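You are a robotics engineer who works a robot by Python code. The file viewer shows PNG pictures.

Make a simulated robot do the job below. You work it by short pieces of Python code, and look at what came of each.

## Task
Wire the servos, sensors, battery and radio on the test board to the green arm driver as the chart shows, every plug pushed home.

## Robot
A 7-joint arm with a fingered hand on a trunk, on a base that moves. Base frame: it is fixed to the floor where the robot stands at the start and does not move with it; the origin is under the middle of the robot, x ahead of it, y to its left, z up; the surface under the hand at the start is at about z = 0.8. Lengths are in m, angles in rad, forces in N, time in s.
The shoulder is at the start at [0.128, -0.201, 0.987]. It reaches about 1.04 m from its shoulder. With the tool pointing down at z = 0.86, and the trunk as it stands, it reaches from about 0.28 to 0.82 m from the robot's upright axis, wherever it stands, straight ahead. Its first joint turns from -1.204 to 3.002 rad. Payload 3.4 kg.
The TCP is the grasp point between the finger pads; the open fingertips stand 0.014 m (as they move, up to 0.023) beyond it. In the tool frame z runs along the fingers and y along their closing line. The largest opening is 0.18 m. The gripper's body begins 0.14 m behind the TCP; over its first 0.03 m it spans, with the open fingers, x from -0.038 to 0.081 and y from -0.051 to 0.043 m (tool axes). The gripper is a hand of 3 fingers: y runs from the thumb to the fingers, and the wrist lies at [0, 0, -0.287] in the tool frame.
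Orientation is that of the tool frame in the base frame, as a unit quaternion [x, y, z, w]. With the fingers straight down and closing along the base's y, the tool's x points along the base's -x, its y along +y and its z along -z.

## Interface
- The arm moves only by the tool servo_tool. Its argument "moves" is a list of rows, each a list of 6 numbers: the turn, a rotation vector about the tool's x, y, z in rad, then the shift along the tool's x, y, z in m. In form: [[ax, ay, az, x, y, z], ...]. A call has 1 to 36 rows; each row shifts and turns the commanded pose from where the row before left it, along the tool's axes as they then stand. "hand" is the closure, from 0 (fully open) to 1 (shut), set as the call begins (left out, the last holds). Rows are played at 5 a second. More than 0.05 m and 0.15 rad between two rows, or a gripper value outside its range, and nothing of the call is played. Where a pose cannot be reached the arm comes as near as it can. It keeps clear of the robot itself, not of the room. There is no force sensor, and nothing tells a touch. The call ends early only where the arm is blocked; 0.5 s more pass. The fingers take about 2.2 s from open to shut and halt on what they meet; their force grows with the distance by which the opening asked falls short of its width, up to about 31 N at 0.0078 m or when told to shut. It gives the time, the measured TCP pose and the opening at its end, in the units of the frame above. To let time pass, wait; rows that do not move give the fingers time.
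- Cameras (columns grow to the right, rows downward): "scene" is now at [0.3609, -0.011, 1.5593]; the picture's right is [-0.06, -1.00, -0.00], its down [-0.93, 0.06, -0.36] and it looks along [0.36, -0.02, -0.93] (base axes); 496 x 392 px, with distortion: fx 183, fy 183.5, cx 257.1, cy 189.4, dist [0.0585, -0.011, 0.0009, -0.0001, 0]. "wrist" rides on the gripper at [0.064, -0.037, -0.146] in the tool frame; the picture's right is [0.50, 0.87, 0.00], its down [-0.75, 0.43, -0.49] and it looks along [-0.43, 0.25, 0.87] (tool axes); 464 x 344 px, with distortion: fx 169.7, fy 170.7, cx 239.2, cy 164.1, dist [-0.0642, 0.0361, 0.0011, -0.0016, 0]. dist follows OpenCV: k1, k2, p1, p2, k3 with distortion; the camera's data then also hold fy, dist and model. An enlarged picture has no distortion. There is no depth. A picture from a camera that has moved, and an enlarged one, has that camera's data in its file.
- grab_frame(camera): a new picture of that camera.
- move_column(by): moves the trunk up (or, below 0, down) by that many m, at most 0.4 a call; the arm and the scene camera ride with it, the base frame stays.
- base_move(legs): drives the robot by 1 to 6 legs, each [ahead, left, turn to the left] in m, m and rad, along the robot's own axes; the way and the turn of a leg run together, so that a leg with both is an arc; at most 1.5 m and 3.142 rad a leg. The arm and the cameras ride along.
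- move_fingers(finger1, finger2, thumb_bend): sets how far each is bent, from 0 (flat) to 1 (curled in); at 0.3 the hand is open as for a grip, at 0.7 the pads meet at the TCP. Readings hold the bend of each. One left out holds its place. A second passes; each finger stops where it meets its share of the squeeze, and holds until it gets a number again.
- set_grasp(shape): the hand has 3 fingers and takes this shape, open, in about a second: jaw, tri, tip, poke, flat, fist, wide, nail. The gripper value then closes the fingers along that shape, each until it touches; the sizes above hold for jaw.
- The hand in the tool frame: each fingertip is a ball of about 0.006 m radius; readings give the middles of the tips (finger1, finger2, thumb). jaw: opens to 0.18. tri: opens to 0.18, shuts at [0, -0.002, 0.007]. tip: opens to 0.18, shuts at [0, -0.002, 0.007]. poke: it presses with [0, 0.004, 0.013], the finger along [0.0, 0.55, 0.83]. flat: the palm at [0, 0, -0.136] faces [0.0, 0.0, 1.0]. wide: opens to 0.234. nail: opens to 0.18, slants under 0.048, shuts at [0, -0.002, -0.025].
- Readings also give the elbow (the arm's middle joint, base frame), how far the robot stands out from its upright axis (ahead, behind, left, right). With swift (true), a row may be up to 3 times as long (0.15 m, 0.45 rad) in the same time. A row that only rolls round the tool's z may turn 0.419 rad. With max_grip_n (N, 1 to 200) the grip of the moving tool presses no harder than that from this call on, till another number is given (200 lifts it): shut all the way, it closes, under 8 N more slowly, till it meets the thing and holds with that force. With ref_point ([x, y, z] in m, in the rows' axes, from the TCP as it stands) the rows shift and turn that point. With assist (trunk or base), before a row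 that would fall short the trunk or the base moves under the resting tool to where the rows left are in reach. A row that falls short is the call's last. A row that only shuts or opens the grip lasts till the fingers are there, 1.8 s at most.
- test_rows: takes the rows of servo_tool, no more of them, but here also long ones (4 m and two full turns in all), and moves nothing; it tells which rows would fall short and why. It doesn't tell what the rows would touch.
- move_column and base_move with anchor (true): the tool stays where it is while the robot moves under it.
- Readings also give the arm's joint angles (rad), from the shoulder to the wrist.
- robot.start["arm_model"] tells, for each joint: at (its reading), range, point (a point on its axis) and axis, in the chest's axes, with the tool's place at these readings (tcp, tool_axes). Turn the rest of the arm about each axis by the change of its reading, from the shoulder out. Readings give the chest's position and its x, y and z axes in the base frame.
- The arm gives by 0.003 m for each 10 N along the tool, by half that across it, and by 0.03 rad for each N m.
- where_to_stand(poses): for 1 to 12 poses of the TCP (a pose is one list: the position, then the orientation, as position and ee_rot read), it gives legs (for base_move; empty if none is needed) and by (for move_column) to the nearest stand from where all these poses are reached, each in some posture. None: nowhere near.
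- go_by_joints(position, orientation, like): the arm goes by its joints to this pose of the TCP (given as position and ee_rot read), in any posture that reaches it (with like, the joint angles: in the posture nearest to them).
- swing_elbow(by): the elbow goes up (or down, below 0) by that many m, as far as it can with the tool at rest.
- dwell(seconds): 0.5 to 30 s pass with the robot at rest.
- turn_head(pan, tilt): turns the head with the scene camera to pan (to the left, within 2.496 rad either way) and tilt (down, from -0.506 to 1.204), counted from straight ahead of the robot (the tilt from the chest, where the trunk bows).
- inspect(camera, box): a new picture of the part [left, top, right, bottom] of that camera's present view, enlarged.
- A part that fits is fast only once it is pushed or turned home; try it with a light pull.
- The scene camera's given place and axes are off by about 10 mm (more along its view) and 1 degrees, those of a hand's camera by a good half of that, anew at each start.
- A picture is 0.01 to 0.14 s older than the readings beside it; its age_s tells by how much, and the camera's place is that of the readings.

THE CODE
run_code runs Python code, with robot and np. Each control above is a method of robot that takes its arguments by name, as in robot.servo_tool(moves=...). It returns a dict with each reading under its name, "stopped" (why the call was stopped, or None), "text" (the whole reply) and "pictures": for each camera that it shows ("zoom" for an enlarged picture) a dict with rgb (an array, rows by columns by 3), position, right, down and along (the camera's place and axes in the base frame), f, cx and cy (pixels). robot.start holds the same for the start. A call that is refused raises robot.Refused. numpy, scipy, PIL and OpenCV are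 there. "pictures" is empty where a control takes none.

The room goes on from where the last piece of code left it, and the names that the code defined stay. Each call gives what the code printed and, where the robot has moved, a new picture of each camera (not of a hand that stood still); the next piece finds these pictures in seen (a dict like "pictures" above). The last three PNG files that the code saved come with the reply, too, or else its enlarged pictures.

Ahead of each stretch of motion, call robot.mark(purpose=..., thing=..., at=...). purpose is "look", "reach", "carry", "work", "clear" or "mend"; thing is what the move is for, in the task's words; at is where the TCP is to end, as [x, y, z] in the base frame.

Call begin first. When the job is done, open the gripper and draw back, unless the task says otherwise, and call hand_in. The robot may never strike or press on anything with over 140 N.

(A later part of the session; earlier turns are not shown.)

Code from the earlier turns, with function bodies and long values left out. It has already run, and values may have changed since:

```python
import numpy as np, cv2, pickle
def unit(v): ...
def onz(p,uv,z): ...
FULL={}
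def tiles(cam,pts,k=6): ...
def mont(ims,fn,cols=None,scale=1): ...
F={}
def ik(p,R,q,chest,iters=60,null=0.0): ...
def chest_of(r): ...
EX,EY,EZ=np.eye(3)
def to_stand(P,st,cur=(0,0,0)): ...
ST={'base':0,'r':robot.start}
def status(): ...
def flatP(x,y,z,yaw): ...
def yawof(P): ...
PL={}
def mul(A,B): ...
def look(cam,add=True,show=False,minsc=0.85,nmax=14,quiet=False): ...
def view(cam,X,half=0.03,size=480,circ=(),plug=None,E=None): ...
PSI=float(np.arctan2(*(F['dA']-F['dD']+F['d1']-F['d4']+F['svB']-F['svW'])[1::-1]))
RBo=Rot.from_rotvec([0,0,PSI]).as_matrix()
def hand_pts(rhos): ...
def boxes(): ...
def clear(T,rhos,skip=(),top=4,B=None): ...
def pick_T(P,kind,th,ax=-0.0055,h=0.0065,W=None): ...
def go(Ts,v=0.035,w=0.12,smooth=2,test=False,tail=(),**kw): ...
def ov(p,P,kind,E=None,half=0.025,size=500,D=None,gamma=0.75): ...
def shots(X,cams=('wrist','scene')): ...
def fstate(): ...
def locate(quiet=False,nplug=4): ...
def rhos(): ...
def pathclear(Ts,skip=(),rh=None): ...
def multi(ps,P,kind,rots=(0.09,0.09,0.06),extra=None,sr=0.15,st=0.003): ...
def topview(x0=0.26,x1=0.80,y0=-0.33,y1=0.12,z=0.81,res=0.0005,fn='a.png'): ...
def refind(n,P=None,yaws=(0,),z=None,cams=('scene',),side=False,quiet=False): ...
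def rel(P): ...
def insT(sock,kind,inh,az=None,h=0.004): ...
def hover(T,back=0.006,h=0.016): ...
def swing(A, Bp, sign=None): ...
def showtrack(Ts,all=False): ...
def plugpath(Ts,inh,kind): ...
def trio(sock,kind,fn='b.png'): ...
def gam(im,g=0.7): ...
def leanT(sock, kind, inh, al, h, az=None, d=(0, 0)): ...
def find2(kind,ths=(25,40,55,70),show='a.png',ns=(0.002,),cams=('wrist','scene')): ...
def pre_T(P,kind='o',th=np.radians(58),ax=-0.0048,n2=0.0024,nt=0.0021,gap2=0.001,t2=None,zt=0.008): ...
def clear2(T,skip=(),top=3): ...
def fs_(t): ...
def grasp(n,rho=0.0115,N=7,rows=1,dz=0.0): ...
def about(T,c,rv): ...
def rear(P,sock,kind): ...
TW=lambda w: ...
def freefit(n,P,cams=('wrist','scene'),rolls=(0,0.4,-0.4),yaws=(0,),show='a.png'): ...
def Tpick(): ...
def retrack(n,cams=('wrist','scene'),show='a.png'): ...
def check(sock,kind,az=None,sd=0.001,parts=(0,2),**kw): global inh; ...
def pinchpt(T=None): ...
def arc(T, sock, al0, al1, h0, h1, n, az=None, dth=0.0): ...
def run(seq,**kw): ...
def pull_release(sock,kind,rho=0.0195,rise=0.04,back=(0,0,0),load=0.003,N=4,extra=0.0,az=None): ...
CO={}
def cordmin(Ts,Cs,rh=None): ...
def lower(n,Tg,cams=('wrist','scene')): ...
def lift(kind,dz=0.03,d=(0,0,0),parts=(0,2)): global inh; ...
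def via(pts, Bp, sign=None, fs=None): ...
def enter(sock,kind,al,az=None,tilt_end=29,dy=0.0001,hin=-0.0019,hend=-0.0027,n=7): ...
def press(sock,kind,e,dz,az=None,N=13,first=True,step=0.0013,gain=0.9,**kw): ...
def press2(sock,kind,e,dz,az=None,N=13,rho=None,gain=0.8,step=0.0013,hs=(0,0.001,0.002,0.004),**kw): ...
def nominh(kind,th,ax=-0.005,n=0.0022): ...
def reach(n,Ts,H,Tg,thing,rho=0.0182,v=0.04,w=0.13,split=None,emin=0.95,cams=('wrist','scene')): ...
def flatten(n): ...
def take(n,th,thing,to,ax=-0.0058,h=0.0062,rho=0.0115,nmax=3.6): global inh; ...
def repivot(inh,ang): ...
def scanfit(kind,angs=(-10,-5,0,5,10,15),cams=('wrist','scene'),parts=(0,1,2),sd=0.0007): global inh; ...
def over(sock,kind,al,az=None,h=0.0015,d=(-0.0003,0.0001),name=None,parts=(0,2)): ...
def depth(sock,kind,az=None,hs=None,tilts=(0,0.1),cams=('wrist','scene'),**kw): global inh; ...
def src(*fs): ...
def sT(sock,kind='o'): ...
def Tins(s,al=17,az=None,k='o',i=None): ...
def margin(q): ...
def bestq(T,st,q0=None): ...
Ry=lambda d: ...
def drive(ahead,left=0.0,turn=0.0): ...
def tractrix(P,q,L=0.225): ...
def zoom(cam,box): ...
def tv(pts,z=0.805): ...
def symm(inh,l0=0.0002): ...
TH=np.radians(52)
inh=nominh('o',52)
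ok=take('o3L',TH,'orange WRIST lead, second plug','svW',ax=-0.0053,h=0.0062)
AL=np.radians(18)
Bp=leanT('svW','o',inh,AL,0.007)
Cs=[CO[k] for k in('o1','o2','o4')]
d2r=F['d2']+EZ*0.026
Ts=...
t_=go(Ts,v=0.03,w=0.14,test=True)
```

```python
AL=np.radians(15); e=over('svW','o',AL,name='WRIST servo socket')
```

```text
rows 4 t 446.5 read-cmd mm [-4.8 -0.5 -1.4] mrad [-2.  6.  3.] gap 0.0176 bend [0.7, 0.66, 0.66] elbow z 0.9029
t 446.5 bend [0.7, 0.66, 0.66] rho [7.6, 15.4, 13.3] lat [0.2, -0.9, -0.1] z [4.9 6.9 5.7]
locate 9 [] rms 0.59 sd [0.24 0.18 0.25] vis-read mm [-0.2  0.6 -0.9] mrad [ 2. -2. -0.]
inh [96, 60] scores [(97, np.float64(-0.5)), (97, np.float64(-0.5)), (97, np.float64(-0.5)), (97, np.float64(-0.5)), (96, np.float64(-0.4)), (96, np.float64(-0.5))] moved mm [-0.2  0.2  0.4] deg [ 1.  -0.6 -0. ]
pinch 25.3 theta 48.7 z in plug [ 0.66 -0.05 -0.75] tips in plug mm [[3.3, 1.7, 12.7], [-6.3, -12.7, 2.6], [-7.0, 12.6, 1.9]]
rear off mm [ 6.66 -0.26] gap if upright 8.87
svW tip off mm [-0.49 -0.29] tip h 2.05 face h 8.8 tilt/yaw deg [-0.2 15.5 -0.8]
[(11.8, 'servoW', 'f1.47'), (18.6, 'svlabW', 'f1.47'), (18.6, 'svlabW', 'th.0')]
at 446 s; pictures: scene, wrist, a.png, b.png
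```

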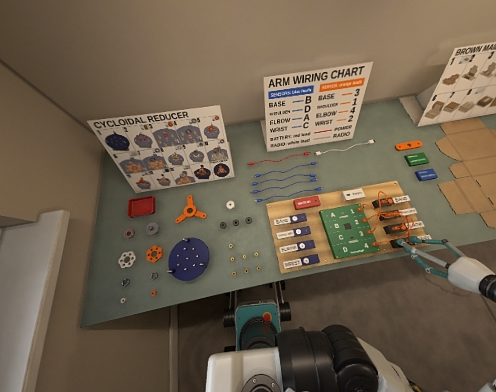

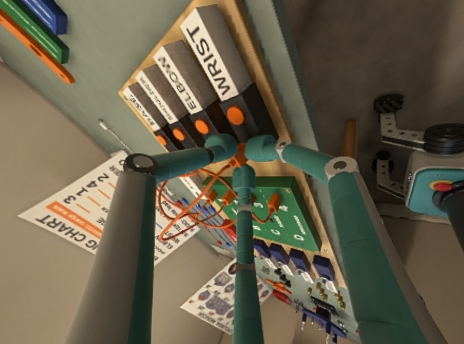

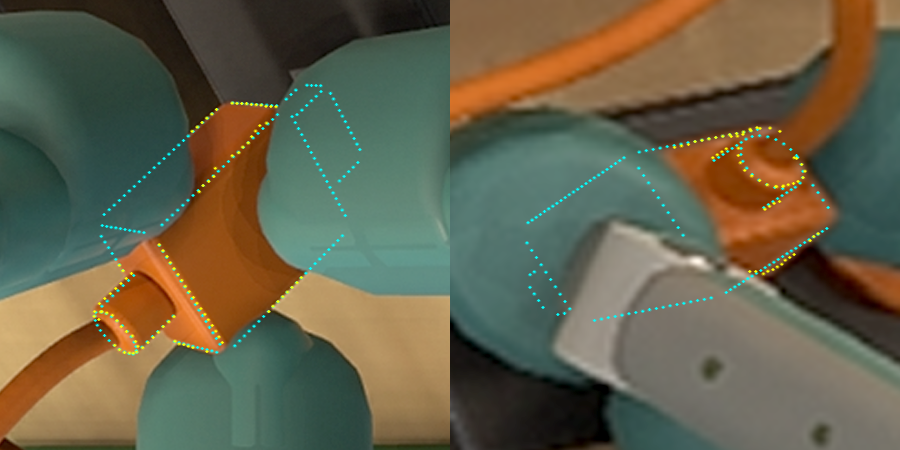

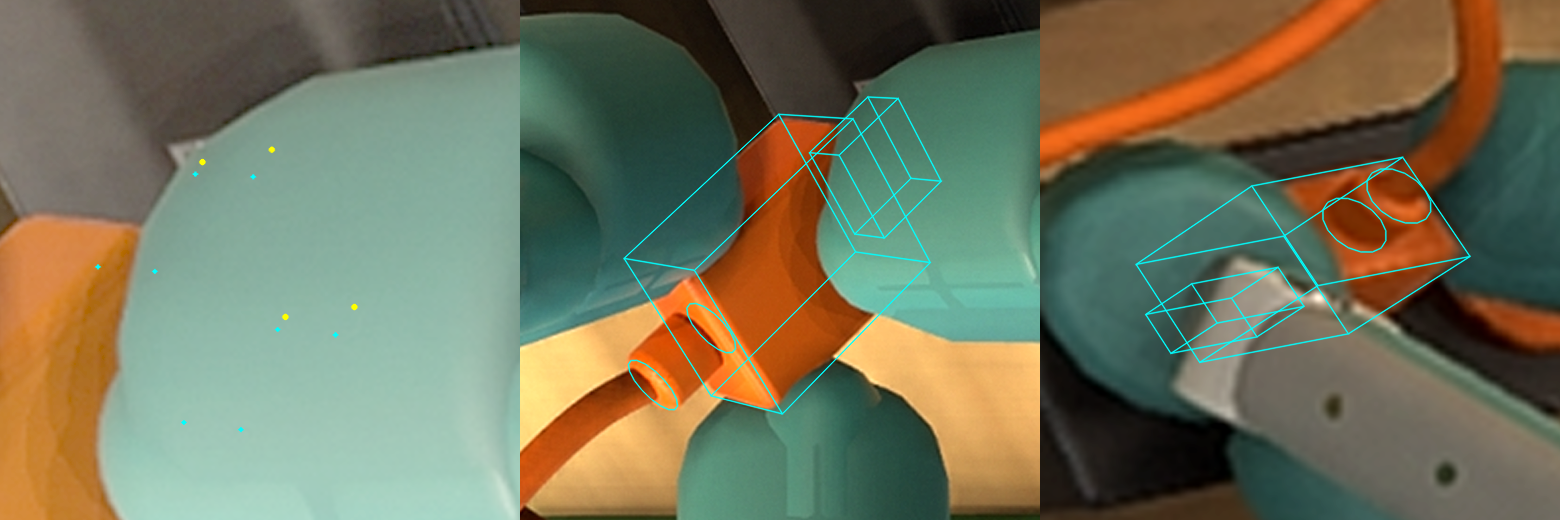

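```python
Ps,h,e=enter('svW','o',AL,tilt_end=30,hin=-0.0018,hend=-0.0023); Z0=ST['err'][0][2]
if h<0.0064 and np.abs(e[:2]).max()<0.002 and Ps[1][2,0]<-np.cos(np.radians(6)):
    Ps,h,e=press('svW','o',e-np.array([0.0008,0,0]),0.0062)
```

```text
rows 11 t 449.0 read-cmd mm [-6.2  0.5 -2.1] mrad [-4.  4. -2.] gap 0.0175 bend [0.69, 0.66, 0.66] elbow z 0.9093
t 449.0 bend [0.69, 0.66, 0.66] rho [9.1, 15.2, 14.0] lat [-0.7, 0.3, 0.4] z [4.8 7.  7. ]
locate 9 [] rms 0.58 sd [0.26 0.17 0.25] vis-read mm [ 0.4  0.4 -0.9] mrad [ 2. -3. -0.]
svW face h mm 5.97 off [0.88 0.09] tilt/yaw [-0.1 -3.9  1.6] [91, 65] [96, 96, 95, 92, 91]
rear off mm [-0.87  0.1 ] gap if upright 5.94
theta 26.3 z in plug [ 0.9  -0.03 -0.44] tips in plug mm [[0.2, 1.3, 17.7], [-5.6, -12.9, 2.1], [-4.5, 12.4, 2.3]]
[(8.8, 'servoW', 'f1.0'), (14.2, 'svlabW', 'th.0'), (14.6, 'servoW', 'th.0')]
rows 7 t 450.9 read-cmd mm [-6.  -0.6  3.1] mrad [-3.  3. -2.] gap 0.0152 bend [0.72, 0.67, 0.66] elbow z 0.9101
t 450.9 bend [0.72, 0.67, 0.66] rho [-0.4, 13.8, 11.9] lat [0.8, -1.1, 1.0] z [2.4 7.1 5.7]
arm gave 5.2
locate 9 [] rms 0.36 sd [0.24 0.16 0.24] vis-read mm [-0.2  1.  -2.1] mrad [ 2. -2. -1.]
svW face h mm 4.55 off [-0.39  0.08] tilt/yaw [-1.6  0.5  4.1] [49, 56] [66, 64, 62, 62, 62]
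rear off mm [-0.22  0.77] gap if upright 4.55
theta 30.8 z in plug [ 0.86 -0.03 -0.51] tips in plug mm [[-4.6, 0.1, 9.4], [-3.8, -11.6, 2.2], [-3.5, 11.7, 3.8]]
[(12.2, 'servoW', 'f1.47'), (12.7, 'servoW', 'f2.0'), (13.0, 'servoW', 'th.0')]
at 451 s; pictures: scene, wrist, a.png
```

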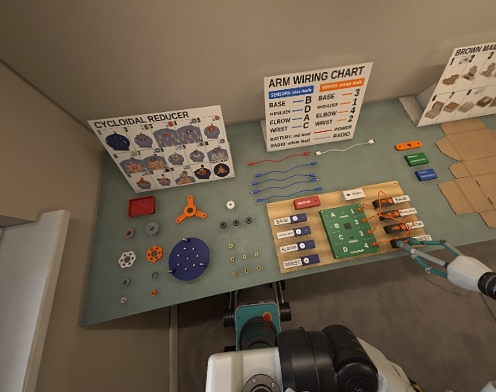

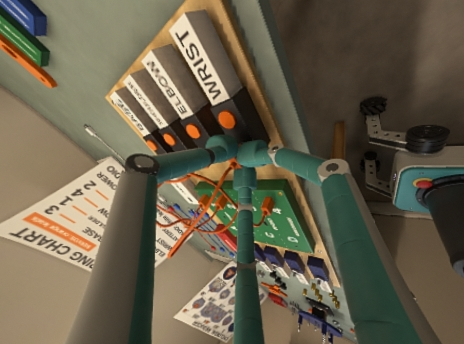

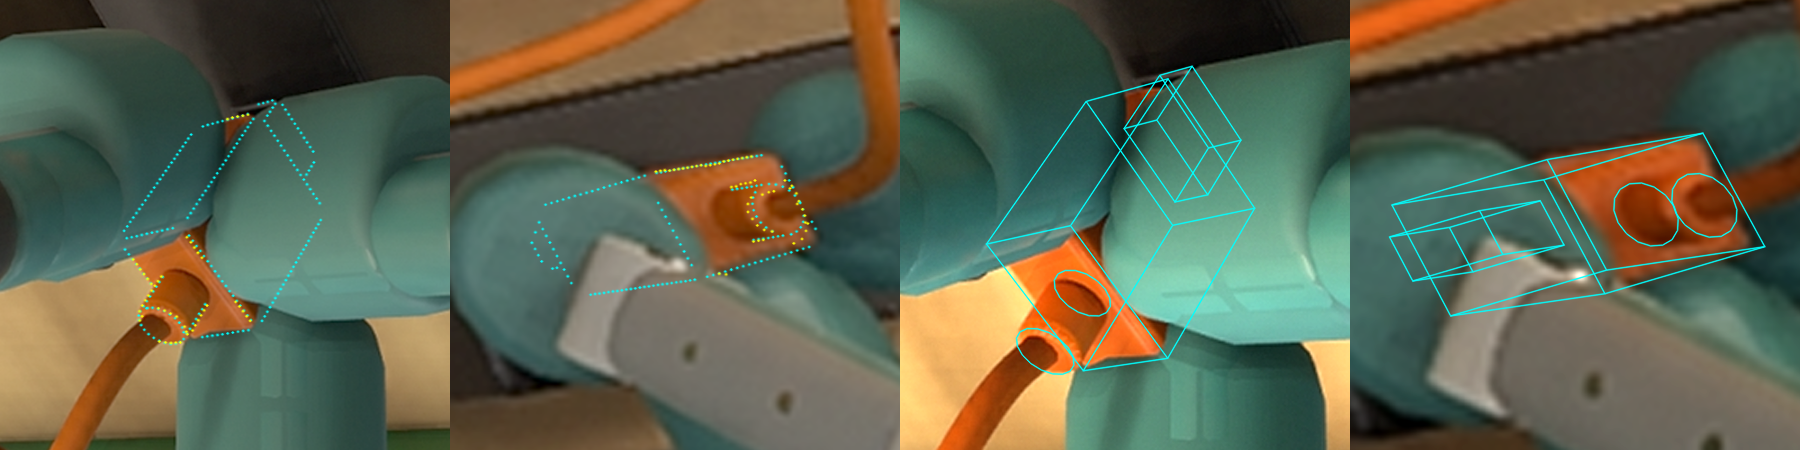

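```python
Ps,h,e=press2('svW','o',e-np.array([0.0004,0,0]),0.006,rho=0.0097)
```

```text
rows 6 t 452.6 read-cmd mm [-7.6 -0.3  3.1] mrad [-2.  1. -3.] gap 0.0152 bend [0.73, 0.67, 0.66] elbow z 0.9101
t 452.6 bend [0.73, 0.67, 0.66] rho [-1.8, 13.5, 11.9] lat [-0.7, 0.5, 1.0] z [1.2 6.9 5.7]
arm gives 5.2
locate 8 [] rms 0.48 sd [0.25 0.17 0.24] vis-read mm [ 0.6  0.6 -1.4] mrad [ 0. -1.  0.]
svW face h mm -0.2 off [-0.18 -0.15] tilt/yaw [0.  1.3 2.3] [49, 48] [61, 58, 56, 55, 55]
rear off mm [ 0.27 -0.15] gap if upright -0.2
theta 31.6 z in plug [ 0.85 -0.03 -0.52] tips in plug mm [[-5.5, 1.5, 9.3], [-3.7, -10.8, 2.0], [-3.3, 11.5, 4.0]]
[(7.5, 'servoW', 'f2.0'), (7.7, 'servoW', 'th.0'), (8.4, 'servoW', 'f1.47')]
at 453 s; pictures: scene, wrist, a.png
```

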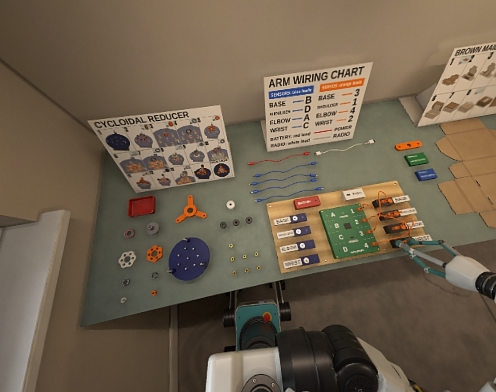

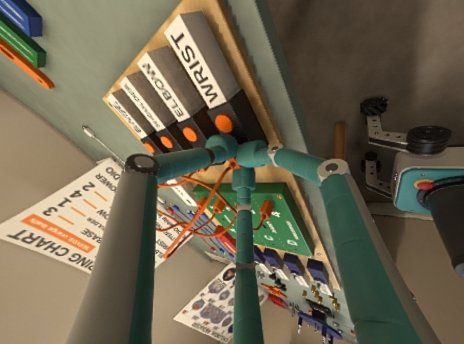

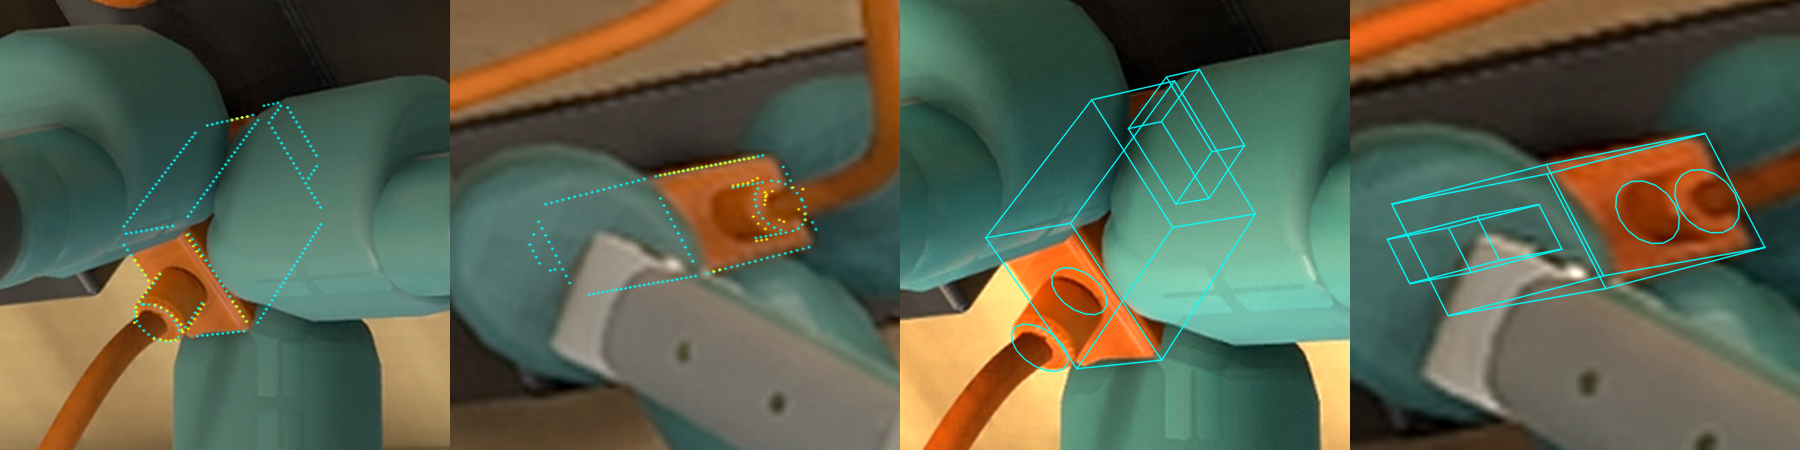

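```python
Ps,h=pull_release('svW','o',rho=0.0195,rise=0.045,back=RBo@[-0.025,0,0],load=0.0045,extra=0.0007)
im=topview(0.26,0.84,-0.3,0.40,0.81,0.0006,'c.png')
```

```text
rows 1 t 452.9 read-cmd mm [-7.7 -0.4  3.7] mrad [-2.  1. -3.] gap 0.0152 bend [0.73, 0.67, 0.66] elbow z 0.9101
rows 4 t 454.2 read-cmd mm [-5.9  0.6 -2. ] mrad [-2.  7. -1.] gap 0.0152 bend [0.7, 0.67, 0.66] elbow z 0.9096
t 454.2 bend [0.7, 0.67, 0.66] rho [6.2, 14.2, 12.5] lat [0.5, -1.2, 0.6] z [5.5 6.6 7.5]
rows 7 t 457.0 read-cmd mm [-6.8 -0.4 -1.3] mrad [-4.  4. -2.] gap 0.0289 bend [0.64, 0.64, 0.63] elbow z 0.9167
locate 11 [] rms 0.61 sd [0.21 0.16 0.25] vis-read mm [ 0.9 -0.  -1.4] mrad [ 2. -1.  0.]
svW seated: face h mm 1.15 off [-0.22 -0.54] tilt/yaw [ 1.3 -2.7  3. ] [170] scores [(123, np.float64(1.1)), (123, np.float64(1.2)), (119, np.float64(0.7))]
svW seated: face h mm -0.09 off [ 0.22 -0.19] tilt/yaw [0.1 0.8 1.8] [175, 135] scores [(213, np.float64(-0.1)), (213, np.float64(-0.1)), (212, np.float64(-0.1))]
at 457 s; pictures: scene, wrist, a.png, c.png
```

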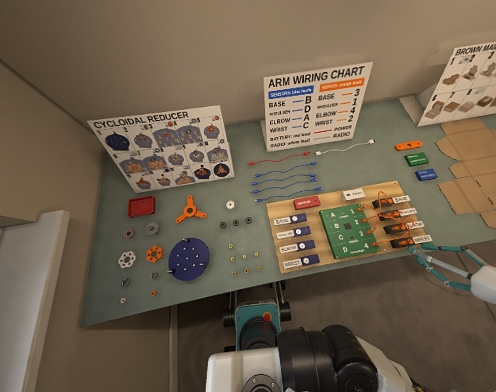

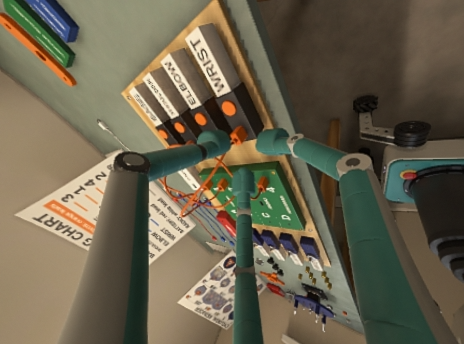

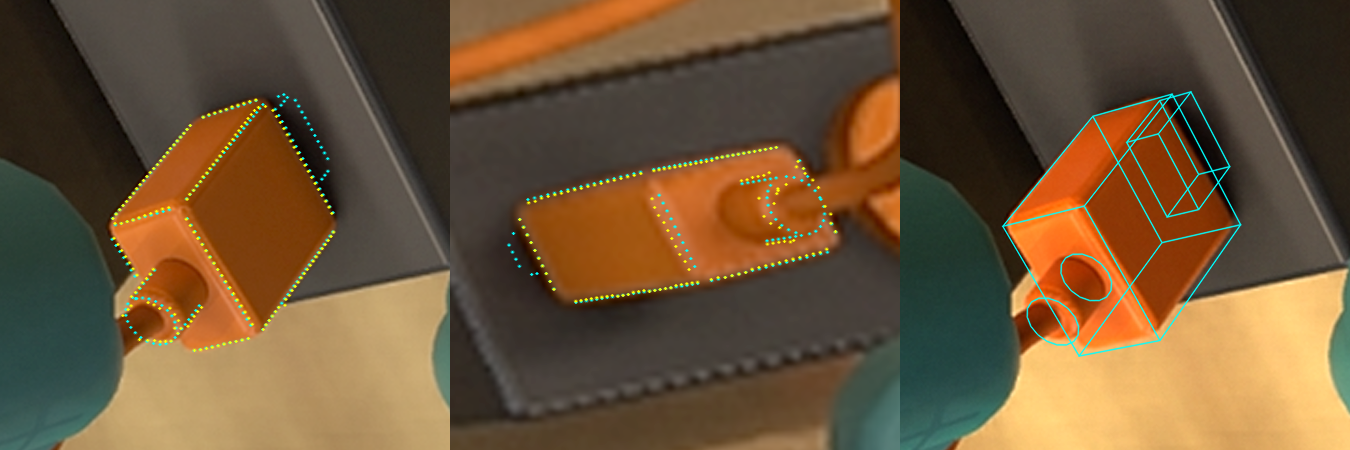

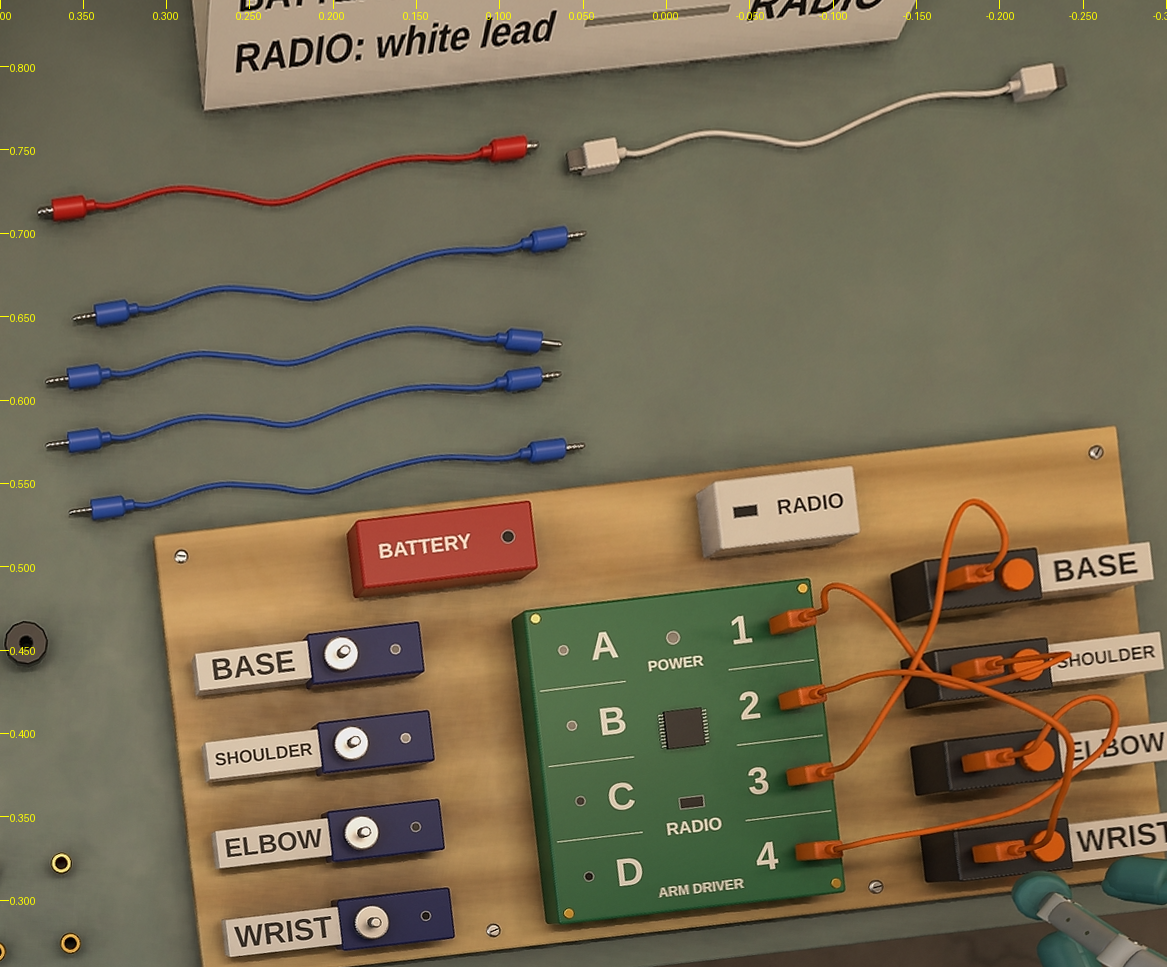

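```python
ch=chest_of(ST['r']); cur=ST['r']['robot x, y, heading']
def bestq(T,st,q0=None):
    Tl=to_stand(T,st,cur); best=None
    for q in ([q0] if q0 is not None else [])+[[-0.5,1.35,1.6,2.0,-1.4,1.8,1.3],[-0.3,1.9,1.1,1.2,-1.0,1.5,1.9],[-0.4,1.5,1.3,1.6,-1.2,1.2,-1.5]]:
        q,e,pts=ik(Tl[0],Tl[1],q,ch,iters=50,null=0.1)
        m=margin(q).min()-e*50
        if pts[3][2]<0.86: m-=(0.86-pts[3][2])*3
        if best is None or m>best[0]: best=(m,q,pts[3])
    return best
ib=nominh('b',30,n=0.0005)
for st in [(-0.06,0.381,0),(-0.12,0.381,0),(-0.06,0.48,0),(-0.06,0.58,0),(-0.12,0.58,0)]:
    print(st)
    for s in ('dC','dB','snE','snW'):
        print('  ',s,[(a,round(float(b[0]),2),round(float(b[1][6]),1)) for a in (-90,-45,0,45,70,90) for b in [bestq(insT(s,'b',ib,PSI+np.radians(a),0.005),st)]])
```

```text
(-0.06, 0.381, 0)
   dC [(-90, 0.11, -2.6), (-45, -1.19, 2.9), (0, -0.3, 1.7), (45, 0.27, 0.6), (70, 0.34, 0.1), (90, 0.27, -0.2)]
   dB [(-90, 0.14, -2.7), (-45, 0.05, 2.8), (0, 0.06, 1.7), (45, 0.35, 0.6), (70, 0.42, 0.1), (90, 0.35, -0.3)]
   snE [(-90, 0.07, -2.3), (-45, -2.01, 3.0), (0, -3.79, 2.1), (45, 0.06, 0.9), (70, 0.23, 0.4), (90, 0.35, 0.0)]
   snW [(-90, 0.08, -2.2), (-45, -5.45, 3.0), (0, -5.78, 2.1), (45, -0.69, 0.9), (70, 0.12, 0.4), (90, 0.23, 0.1)]
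(-0.12, 0.381, 0)
   dC [(-90, 0.15, -2.7), (-45, 0.09, 2.8), (0, 0.11, 1.7), (45, 0.39, 0.6), (70, 0.43, 0.1), (90, 0.36, -0.3)]
   dB [(-90, 0.18, -2.8), (-45, 0.2, 2.8), (0, 0.2, 1.7), (45, 0.48, 0.6), (70, 0.51, 0.0), (90, 0.42, -0.3)]
   snE [(-90, 0.05, -2.5), (-45, -1.04, 3.0), (0, -0.56, 2.1), (45, 0.2, 0.9), (70, 0.37, 0.3), (90, 0.5, -0.1)]
   snW [(-90, 0.08, -2.4), (-45, -1.47, 3.0), (0, -3.27, 2.1), (45, 0.09, 0.9), (70, 0.25, 0.4), (90, 0.38, -0.0)]
(-0.06, 0.48, 0)
   dC [(-90, -0.0, -3.0), (-45, 0.03, 2.4), (0, 0.19, 1.2), (45, 0.26, 0.3), (70, 0.17, -0.1), (90, 0.09, -0.5)]
   dB [(-90, 0.02, -3.0), (-45, 0.11, 2.4), (0, 0.24, 1.3), (45, 0.34, 0.3), (70, 0.25, -0.1), (90, 0.16, -0.5)]
   snE [(-90, 0.1, -2.6), (-45, -1.94, 2.9), (0, -0.78, 1.6), (45, 0.25, 0.6), (70, 0.3, 0.1), (90, 0.25, -0.2)]
   snW [(-90, 0.02, -2.5), (-45, -4.03, 2.9), (0, -2.15, 1.5), (45, 0.18, 0.6), (70, 0.2, 0.1), (90, 0.15, -0.2)]
(-0.06, 0.58, 0)
   dC [(-90, -3.66, 2.9), (-45, 0.12, 1.9), (0, 0.28, 0.9), (45, 0.16, 0.0), (70, 0.04, -0.4), (90, -1.0, -0.7)]
   dB [(-90, -0.0, 3.0), (-45, 0.16, 2.0), (0, 0.34, 1.0), (45, 0.23, 0.1), (70, 0.11, -0.4), (90, 0.02, -0.8)]
   snE [(-90, 0.0, -3.0), (-45, -0.0, 2.3), (0, 0.17, 1.2), (45, 0.23, 0.3), (70, 0.14, -0.1), (90, 0.06, -0.5)]
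   snW [(-90, -0.96, -3.0), (-45, -1.45, 2.2), (0, 0.13, 1.1), (45, 0.15, 0.2), (70, 0.05, -0.2), (90, -0.01, -0.5)]
(-0.12, 0.58, 0)
   dC [(-90, 0.01, 2.9), (-45, 0.19, 2.0), (0, 0.37, 1.0), (45, 0.26, 0.0), (70, 0.13, -0.4), (90, 0.04, -0.8)]
   dB [(-90, 0.05, 3.0), (-45, 0.25, 2.0), (0, 0.44, 1.0), (45, 0.34, 0.0), (70, 0.21, -0.4), (90, 0.11, -0.8)]
   snE [(-90, -0.21, -3.0), (-45, 0.13, 2.4), (0, 0.27, 1.2), (45, 0.33, 0.3), (70, 0.24, -0.2), (90, 0.15, -0.5)]
   snW [(-90, -0.0, -3.0), (-45, 0.02, 2.3), (0, 0.2, 1.2), (45, 0.24, 0.3), (70, 0.15, -0.2), (90, 0.06, -0.5)]
at 457 s; pictures: none, as the robot has not moved
```

```python
p=FULL['scene']
for uv in [(80,327),(200,300),(440,248),(103,165)]: print(uv,onz(p,np.array(uv,float),0.80).round(3))
z1=zoom('scene',[40,250,330,392]); z2=zoom('wrist',[290,60,464,300]); mont([cv2.resize(gam(z1['rgb']),(900,440)),cv2.resize(gam(z2['rgb']),(int(440*z2['rgb'].shape[1]/z2['rgb'].shape[0]),440))],'a.png')
TH=np.radians(52); ib=nominh('b',35,n=0.0005)
poses={n:pick_T(PL[n],'b',TH) for n in('b1L','b1R','b2R','b3L','b3R','b4L')}
poses.update(S2=pick_T(flatP(0.568,0.284,0.806,0.65),'b',TH),W2=pick_T(flatP(0.57,0.03,0.806,-0.15),'b',TH))
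poses.update({s:insT(s,'b',nominh('b',30,n=0.0005),PSI+np.radians(a),0.005) for s,a in dict(snB=0,dB=0,snS=0,dA=75,snE=0,dC=0,snW=0,dD=0).items()})
for st in [(-0.06,0.58,0),(-0.09,0.58,0),(-0.12,0.58,0),(-0.09,0.54,0)]:
    print(st,{k:(round(float(b[0]),2),round(float(b[1][6]),1)) for k,T in poses.items() for b in [bestq(T,st)]})
```

```text
(80, 327) [0.154 0.95  0.8  ]
(200, 300) [0.191 0.57  0.8  ]
(440, 248) [ 0.303 -0.335  0.8  ]
(103, 165) [0.757 1.02  0.8  ]
(-0.06, 0.58, 0) {'b1L': (0.39, 2.6), 'b1R': (0.37, -0.1), 'b2R': (0.3, -0.2), 'b3L': (0.35, 2.5), 'b3R': (0.21, -0.1), 'b4L': (0.25, 2.4), 'S2': (0.55, -2.3), 'W2': (0.69, -1.8), 'snB': (0.32, 1.3), 'dB': (0.34, 1.0), 'snS': (0.24, 1.3), 'dA': (0.16, -0.5), 'snE': (0.17, 1.2), 'dC': (0.28, 0.9), 'snW': (0.13, 1.1), 'dD': (0.23, 0.8)}
(-0.09, 0.58, 0) {'b1L': (0.44, 2.6), 'b1R': (0.31, -0.2), 'b2R': (0.28, -0.2), 'b3L': (0.28, 2.5), 'b3R': (0.14, -0.2), 'b4L': (0.17, 2.4), 'S2': (0.62, -2.4), 'W2': (0.67, -1.8), 'snB': (0.39, 1.3), 'dB': (0.39, 1.0), 'snS': (0.29, 1.3), 'dA': (0.21, -0.5), 'snE': (0.22, 1.2), 'dC': (0.32, 0.9), 'snW': (0.16, 1.1), 'dD': (0.27, 0.9)}
(-0.12, 0.58, 0) {'b1L': (0.41, 2.5), 'b1R': (0.32, -0.2), 'b2R': (0.21, -0.3), 'b3L': (0.2, 2.4), 'b3R': (0.07, -0.2), 'b4L': (0.09, 2.4), 'S2': (0.59, -2.4), 'W2': (0.66, -1.8), 'snB': (0.46, 1.3), 'dB': (0.44, 1.0), 'snS': (0.35, 1.3), 'dA': (0.25, -0.6), 'snE': (0.27, 1.2), 'dC': (0.37, 1.0), 'snW': (0.2, 1.2), 'dD': (0.3, 0.9)}
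(-0.09, 0.54, 0) {'b1L': (0.39, 2.6), 'b1R': (0.27, -0.1), 'b2R': (0.22, -0.1), 'b3L': (0.24, 2.5), 'b3R': (0.09, -0.1), 'b4L': (0.17, 2.5), 'S2': (0.58, -2.2), 'W2': (0.67, -1.7), 'snB': (0.32, 1.5), 'dB': (0.4, 1.1), 'snS': (0.21, 1.4), 'dA': (0.26, -0.4), 'snE': (0.13, 1.4), 'dC': (0.33, 1.1), 'snW': (0.07, 1.3), 'dD': (0.27, 1.0)}
at 457 s; pictures: a.png
```

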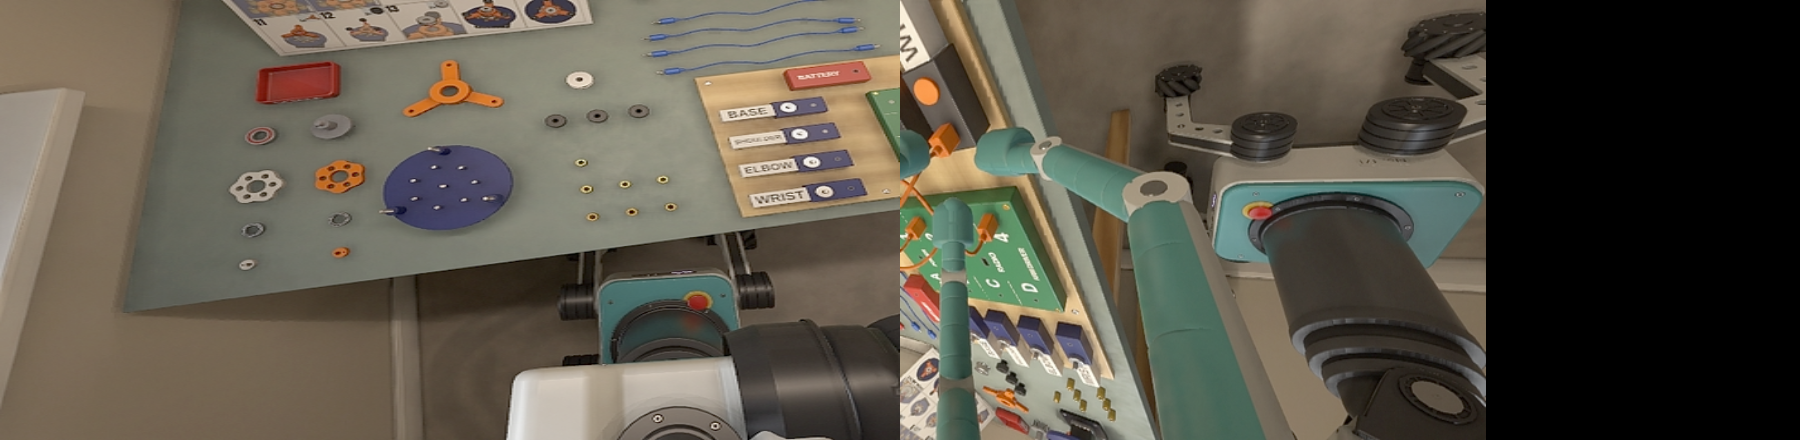

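```python
def pz(u,v): return (u-900)/586*z2['rgb'].shape[1],v/440*z2['rgb'].shape[0]
print(z2['rgb'].shape)
for nm,(u,v),z in [('leg foot',(1120,112),0),('front wheel near',(1178,72),0.0),('front wheel near top',(1160,80),0.05),('front wheel far',(1175,168),0.03),('skirting',(1150,266),0.0)]:
    print(nm,onz(z2,np.array(pz(u,v)),z).round(3))
print(ST['r']['stands out'])
```

```text
(348, 464, 3)
leg foot [0.289 0.292 0.   ]
front wheel near [0.145 0.192 0.   ]
front wheel near top [0.187 0.183 0.05 ]
front wheel far [0.141 0.502 0.03 ]
skirting [0.208 1.072 0.   ]
[0.391, 0.271, 0.252, 0.693]
at 457 s; pictures: none, as the robot has not moved
```

```python
TH=np.radians(52); Tg=pick_T(PL['b1L'],'b',TH,ax=-0.0055,h=0.0066)
robot.mark(purpose='reach',thing='blue BASE lead, first plug',at=[float(x) for x in Tg[0]])
drive(-0.03,0.20); locate(); V=look('scene',add=False,quiet=False); status()
ims=[]
for n in ('b1L','b1R','b2L','b2R','b3L','b3R','b4L','b4R'): ims+=refind(n)
mont(ims,'a.png',cols=4)
```

```text
base [-0.0898, 0.571, 0.004] t 459.1
locate 7 [] rms 0.42 sd [0.12 0.16 0.19] vis-read mm [ 0.1  1.5 -2.1] mrad [ 1. -1. -0.]
scene 13 feat; pnp rms 0.22 d [ 0.9 -0.1 -0.  -0.8  0.3 -0.1]
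t 459.1 pos [0.2597, 0.0236, 0.9073] gap 0.0289 bend [0.64, 0.64, 0.63] q [-0.766, 0.967, 1.881, 1.939, -1.346, 1.801, 0.712] elbow [-0.1387, 0.0419, 0.9153] base [-0.0898, 0.571, 0.004] chest [0.0188, 0.5725, 0.995]
b1L [0.537  0.336  0.8063] 1.726 [173] 128 0.7
b1R [0.5718 0.0707 0.8059] -1.442 [177] 118 1.08
b2L [0.5776 0.35   0.8063] 1.731 [172] 129 0.64
b2R [0.6148 0.0851 0.8059] -1.433 [177] 117 1.1
b3L [0.6162 0.3502 0.8063] 1.734 [172] 127 0.66
b3R [0.6382 0.0846 0.8059] -1.684 [179] 133 0.66
b4L [0.6548 0.3337 0.8063] 1.763 [169] 127 0.64
b4R [0.6991 0.0699 0.8059] -1.409 [173] 114 1.0
at 459 s; pictures: scene, wrist, a.png
```

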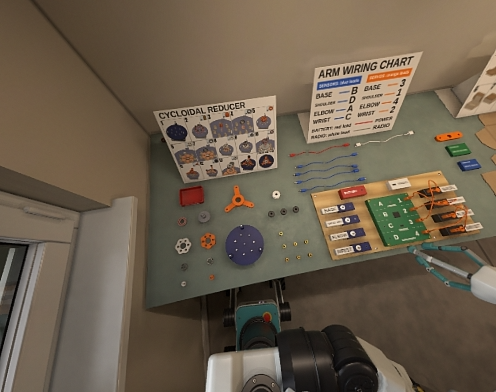

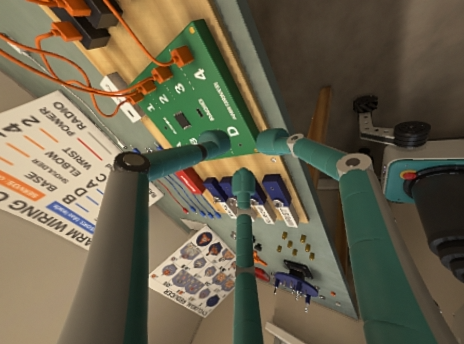

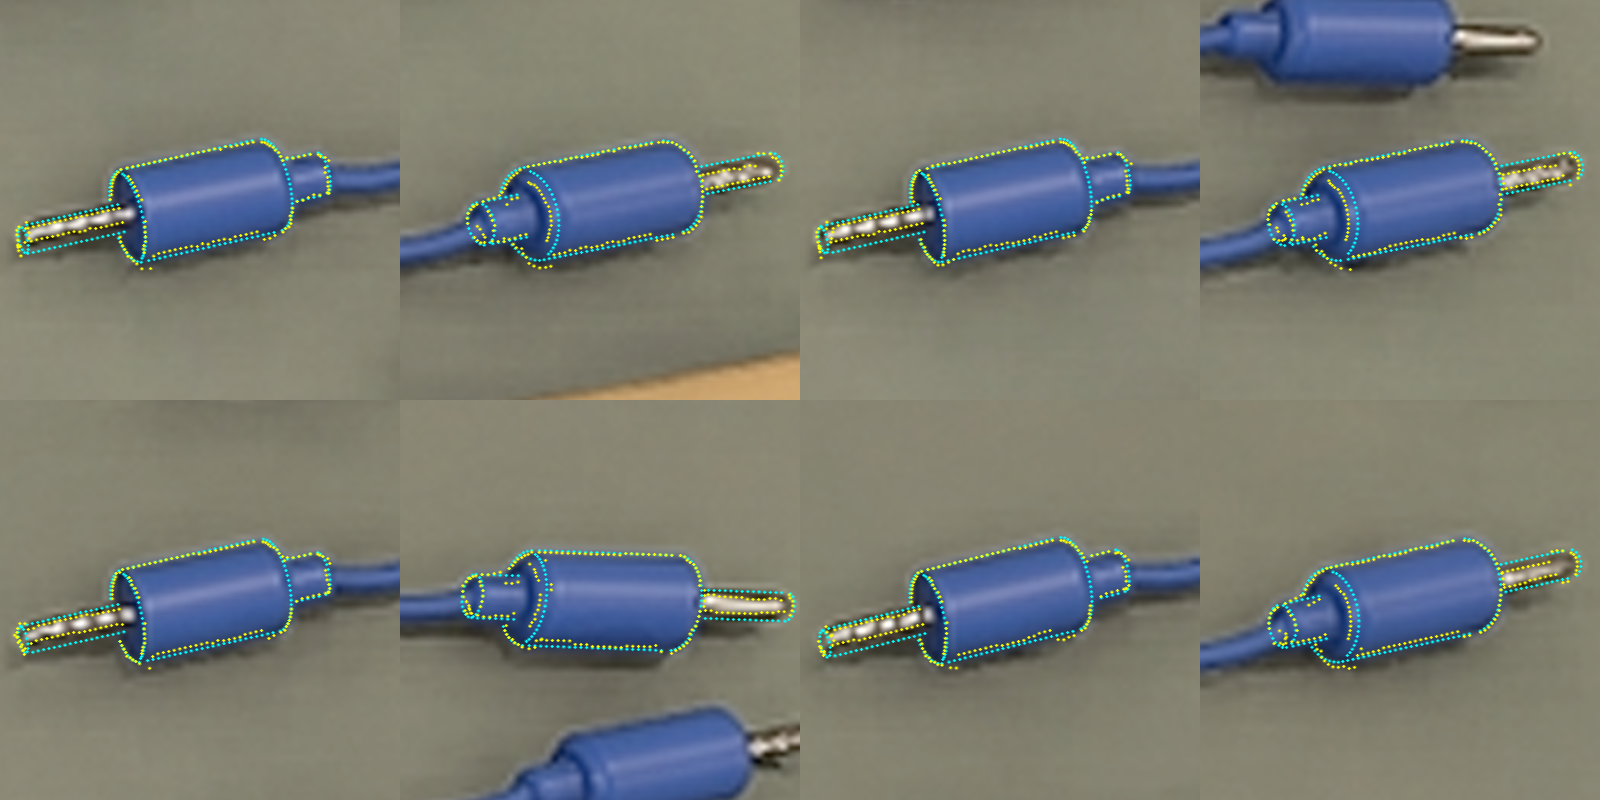

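```python
P=PL['b1L']; PL['b1L']=flatP(*P[0],1.70)
Tg=pick_T(PL['b1L'],'b',TH,ax=-0.0055,h=0.0066); H=hover(Tg,0.002,0.011); RO=0.0164; print(clear(Tg,[RO]*3,top=5))
A=ST['tool']; f,an,ro=swing(A,H); print(np.degrees([an,ro]))
Ts=[(np.array([0.36,0.13,0.925]),f(0.35)),(np.array([0.48,0.265,0.895]),f(0.8)),(H[0]+[-0.004,-0.01,0.028],f(0.99)),H]
print(pathclear(Ts,rh=[RO]*3),cordmin(Ts,[CO[k] for k in('o1','o2','o4')],[RO]*3)); t_=go(Ts,v=0.04,w=0.13,test=True); print(t_); showtrack(Ts,True)
if t_.startswith('every') and pathclear(Ts,rh=[RO]*3)[0][0][0]>2: reach('b1L',Ts,H,Tg,'blue BASE lead, first plug',rho=RO,v=0.04,split=9,emin=0.93)
```

```text
[(-3.0, 'board', 'th.49'), (0.2, 'table', 'f2.0'), (2.5, 'b1L', 'th.0'), (11.2, 'b2L', 'f2.47'), (41.6, 'b3L', 'f2.50')]
[ 45.1746 102.719 ]
(((3.8, 'b1L', 'f2.0'), 46), 47) (93.4, 'th.47', 0)
every row is in reach
[-0.65  1.36  1.63  1.83 -1.23  1.82  1.63] 0.0 elbow [-0.006 -0.007  0.964] wrist [0.271 0.042 1.184]
[-0.52  1.81  1.06  1.59 -0.89  1.53  2.43] 0.0 elbow [0.137 0.009 1.049] wrist [0.468 0.113 1.138]
[-0.58  2.05  0.81  1.44 -0.61  1.39  2.58] 0.0 elbow [0.209 0.046 1.086] wrist [0.555 0.145 1.083]
[-0.58  2.08  0.71  1.46 -0.55  1.32  2.54] 0.0 elbow [0.218 0.051 1.089] wrist [0.561 0.154 1.054]
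max ik err mm 0.0
rows 9 t 461.6 read-cmd mm [-4.  -3.  -2.4] mrad [-2.  7. -0.] gap 0.0216 bend [0.65, 0.65, 0.65] elbow z 0.9964
elbow [0.0556, -0.0089, 0.9964]
rows 9 t 464.0 read-cmd mm [-5.3 -0.9 -5.4] mrad [-6.  3. -2.] gap 0.0216 bend [0.65, 0.65, 0.65] elbow z 1.0487
locate 0 ['snlB', 'b1L', 'b2L', 'b3L', 'b4L'] rms 0.41 sd [0.45 0.53 0.37] vis-read mm [-1.1  2.1  0.9] mrad [-0. -1. -1.]
tool-aim mm [ 0.34  0.11 -1.1 ] mrad [-10.  -2.  -4.]
t 464.0 bend [0.65, 0.65, 0.65] rho [16.2, 16.6, 17.1] lat [0.2, 0.8, -0.0] z [6.9 7.3 6.8]
b1L moved [-0.3 -0.5  0.4] yaw 1.657 pitch -4.3 roll 4.2 [138, 65] 147
tips in plug mm [[9.1, 1.3, 24.8], [-8.9, -14.4, 8.9], [-10.0, 14.3, 7.4]]
at 464 s; pictures: scene, wrist, a.png
```

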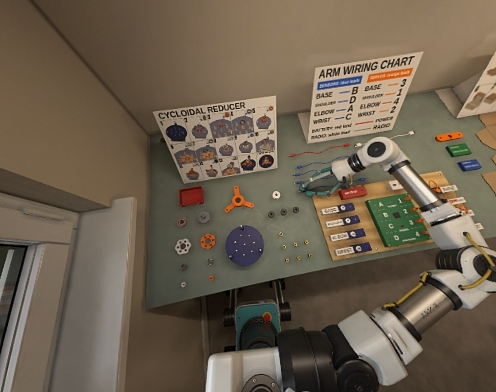

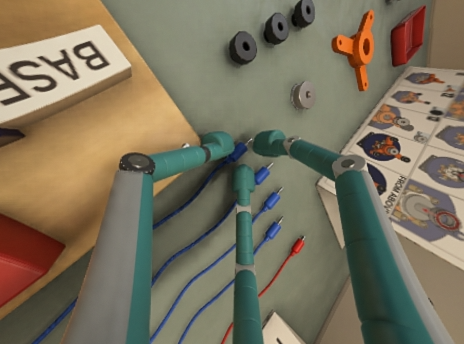

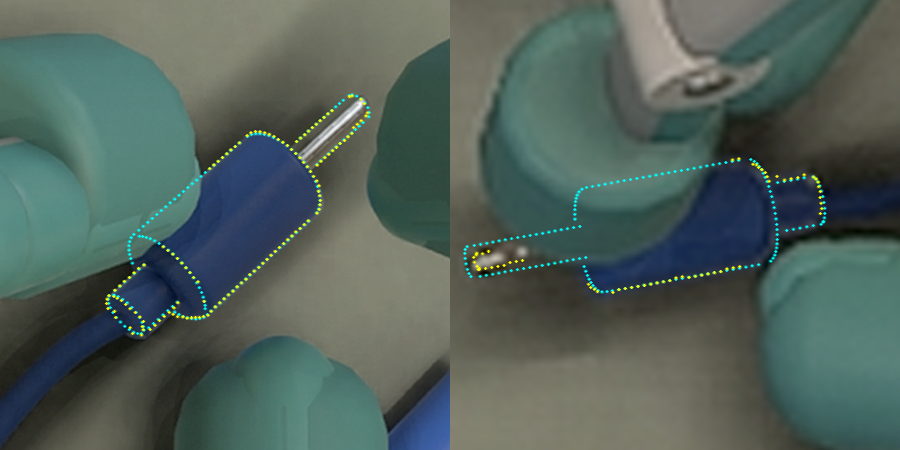

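```python
ims=refind('b1L',flatP(0.537,0.336,0.806,1.70),cams=('wrist','scene')); 
ps=tiles('scene',[[0.5,0.29,0.81],[0.53,0.32,0.81]])
for th in (52,56,60,64):
    for ax in (-0.0055,-0.004):
        T=pick_T(PL['b1L'],'b',np.radians(th),ax=ax,h=0.0062); print(th,ax,clear(T,[RO]*3,top=2,skip=('b1L',)),clear(T,[0.007,0.0128,0.0128],top=2,skip=('b1L',)))
c,R,hh=boxes()['board']; cor=c+R@(hh*[1,1,1]); print(cor)
v=view('wrist',cor,0.03,600,circ=[(cor,0.001),(cor-R[:,0]*0.02,0.001),(cor-R[:,1]*0.02,0.001),(cor-R[:,1]*0.04,0.001)]+[(q,r) for q,r in zip((hand_pts(rhos())[0]@ST['tool'][1].T+ST['tool'][0])[102+47:102+51],[0.009]*4)]); mont(ims+[cv2.resize(v,(400,400))],'a.png')
```

```text
b1L [0.5369 0.3357 0.8064] 1.689 [121, 79] 161 0.45
52 -0.0055 [(-3.3, 'board', 'th.49'), (-0.1, 'table', 'f2.0')] [(-1.6, 'board', 'th.49'), (1.0, 'table', 'f2.0')]
52 -0.004 [(-2.3, 'board', 'th.50'), (-0.1, 'table', 'f2.0')] [(-0.9, 'board', 'th.50'), (1.0, 'table', 'f2.0')]
56 -0.0055 [(-2.0, 'board', 'th.49'), (-0.1, 'table', 'f2.0')] [(-0.5, 'board', 'th.49'), (1.0, 'table', 'f2.0')]
56 -0.004 [(-1.0, 'board', 'th.49'), (-0.1, 'table', 'f2.0')] [(0.5, 'board', 'th.50'), (1.0, 'table', 'f2.0')]
60 -0.0055 [(-0.8, 'board', 'th.49'), (0.0, 'table', 'f2.0')] [(0.7, 'board', 'th.49'), (0.9, 'table', 'f2.0')]
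60 -0.004 [(0.0, 'table', 'f2.0'), (0.2, 'board', 'th.49')] [(0.9, 'table', 'f2.0'), (1.8, 'board', 'th.49')]
64 -0.0055 [(0.1, 'table', 'f2.0'), (0.5, 'board', 'th.49')] [(0.9, 'table', 'f2.0'), (1.9, 'board', 'th.49')]
64 -0.004 [(0.1, 'table', 'f2.0'), (1.5, 'board', 'th.49')] [(0.9, 'table', 'f2.0'), (3.0, 'board', 'th.49')]
[0.52   0.3071 0.81  ]
at 464 s; pictures: a.png
```

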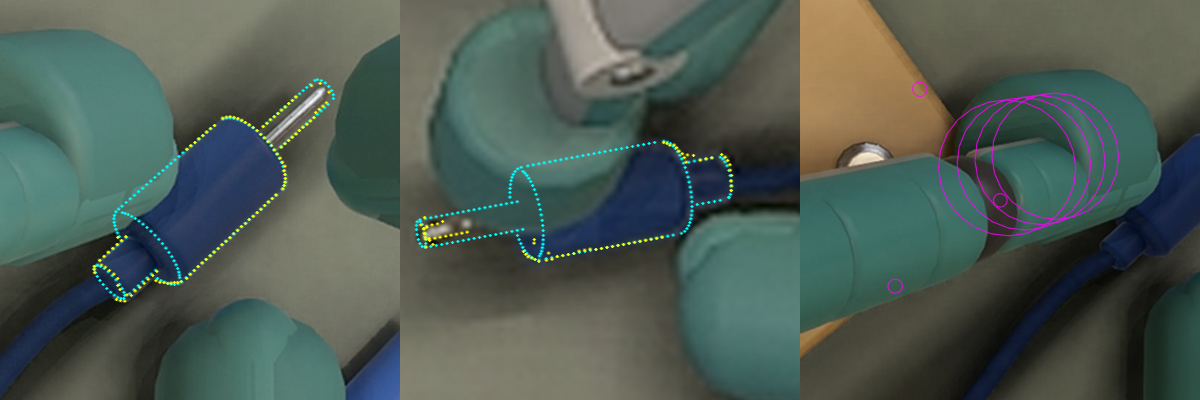

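```python
def retrack(n,cams=('wrist','scene'),show='a.png',flat=None):
    P=PL[n]; k=n[0]; ST['parts']=(0,1,2); ps=shots(P[0],cams); rnd=k in'br'
    if rnd and flat is not False:
        l=P[1][:,1]; ex=lambda Q:np.r_[np.full(16,(Q[1][2,0]-P[1][2,0])/0.012/4),np.full(16,Q[1][2,1]/0.002/4)]
    else: ex=None
    o=multi(ps,P,k,(0 if rnd else 0.1,0,0.06),extra=ex,sr=0.1,st=0.002); sc,Pc,info,E=o[0]
    if rnd: l=unit(np.cross(EZ,Pc[1][:,0])); Pc=(Pc[0],np.stack([Pc[1][:,0],l,np.cross(Pc[1][:,0],l)],1))
    PL[n]=Pc
    print(n,'moved',((Pc[0]-P[0])*1e3).round(1),'yaw',round(yawof(Pc),3),'pitch',round(np.degrees(np.arcsin(Pc[1][2,0])),1),'roll',round(np.degrees(np.arcsin(Pc[1][2,1])),1),info['n'],round(sc)); rel(Pc)
    if show: mont([ov(p,Pc,k,e,0.025,450) for p,e in zip(ps,E)],show)
TH=np.radians(60); Tg=pick_T(PL['b1L'],'b',TH,ax=-0.0042,h=0.0058); q=lower('b1L',Tg); print(clear2(ST['tool']))
```

```text
rows 5 t 465.3 read-cmd mm [-5.6 -1.4 -1.6] mrad [-5.  3.  1.] gap 0.0219 bend [0.65, 0.66, 0.65] elbow z 1.0579
locate 0 ['snlB', 'b1L', 'b2L', 'b3L', 'b4L'] rms 0.53 sd [0.44 0.58 0.3 ] vis-read mm [-0.5  2.2 -0.7] mrad [-0. -2.  0.]
tool-aim mm [ 0.29 -0.44  2.17] mrad [ 1. -0.  4.]
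t 465.3 bend [0.65, 0.66, 0.65] rho [16.2, 16.2, 17.1] lat [0.2, 0.5, -0.0] z [6.9 7.3 6.8]
b1L moved [-0.2 -0.1  0.3] yaw 1.694 pitch -0.2 roll 0.0 [113, 56] 133
tips in plug mm [[15.0, -0.7, 13.3], [-6.2, -14.2, 0.5], [-6.4, 14.4, 0.9]]
tips over table [19.5  6.8  7.2]
[(0.8, 'board', 'th.49'), (1.6, 'table', 'f2.0'), (1.8, 'table', 'th.0')]
at 465 s; pictures: scene, wrist, a.png
```

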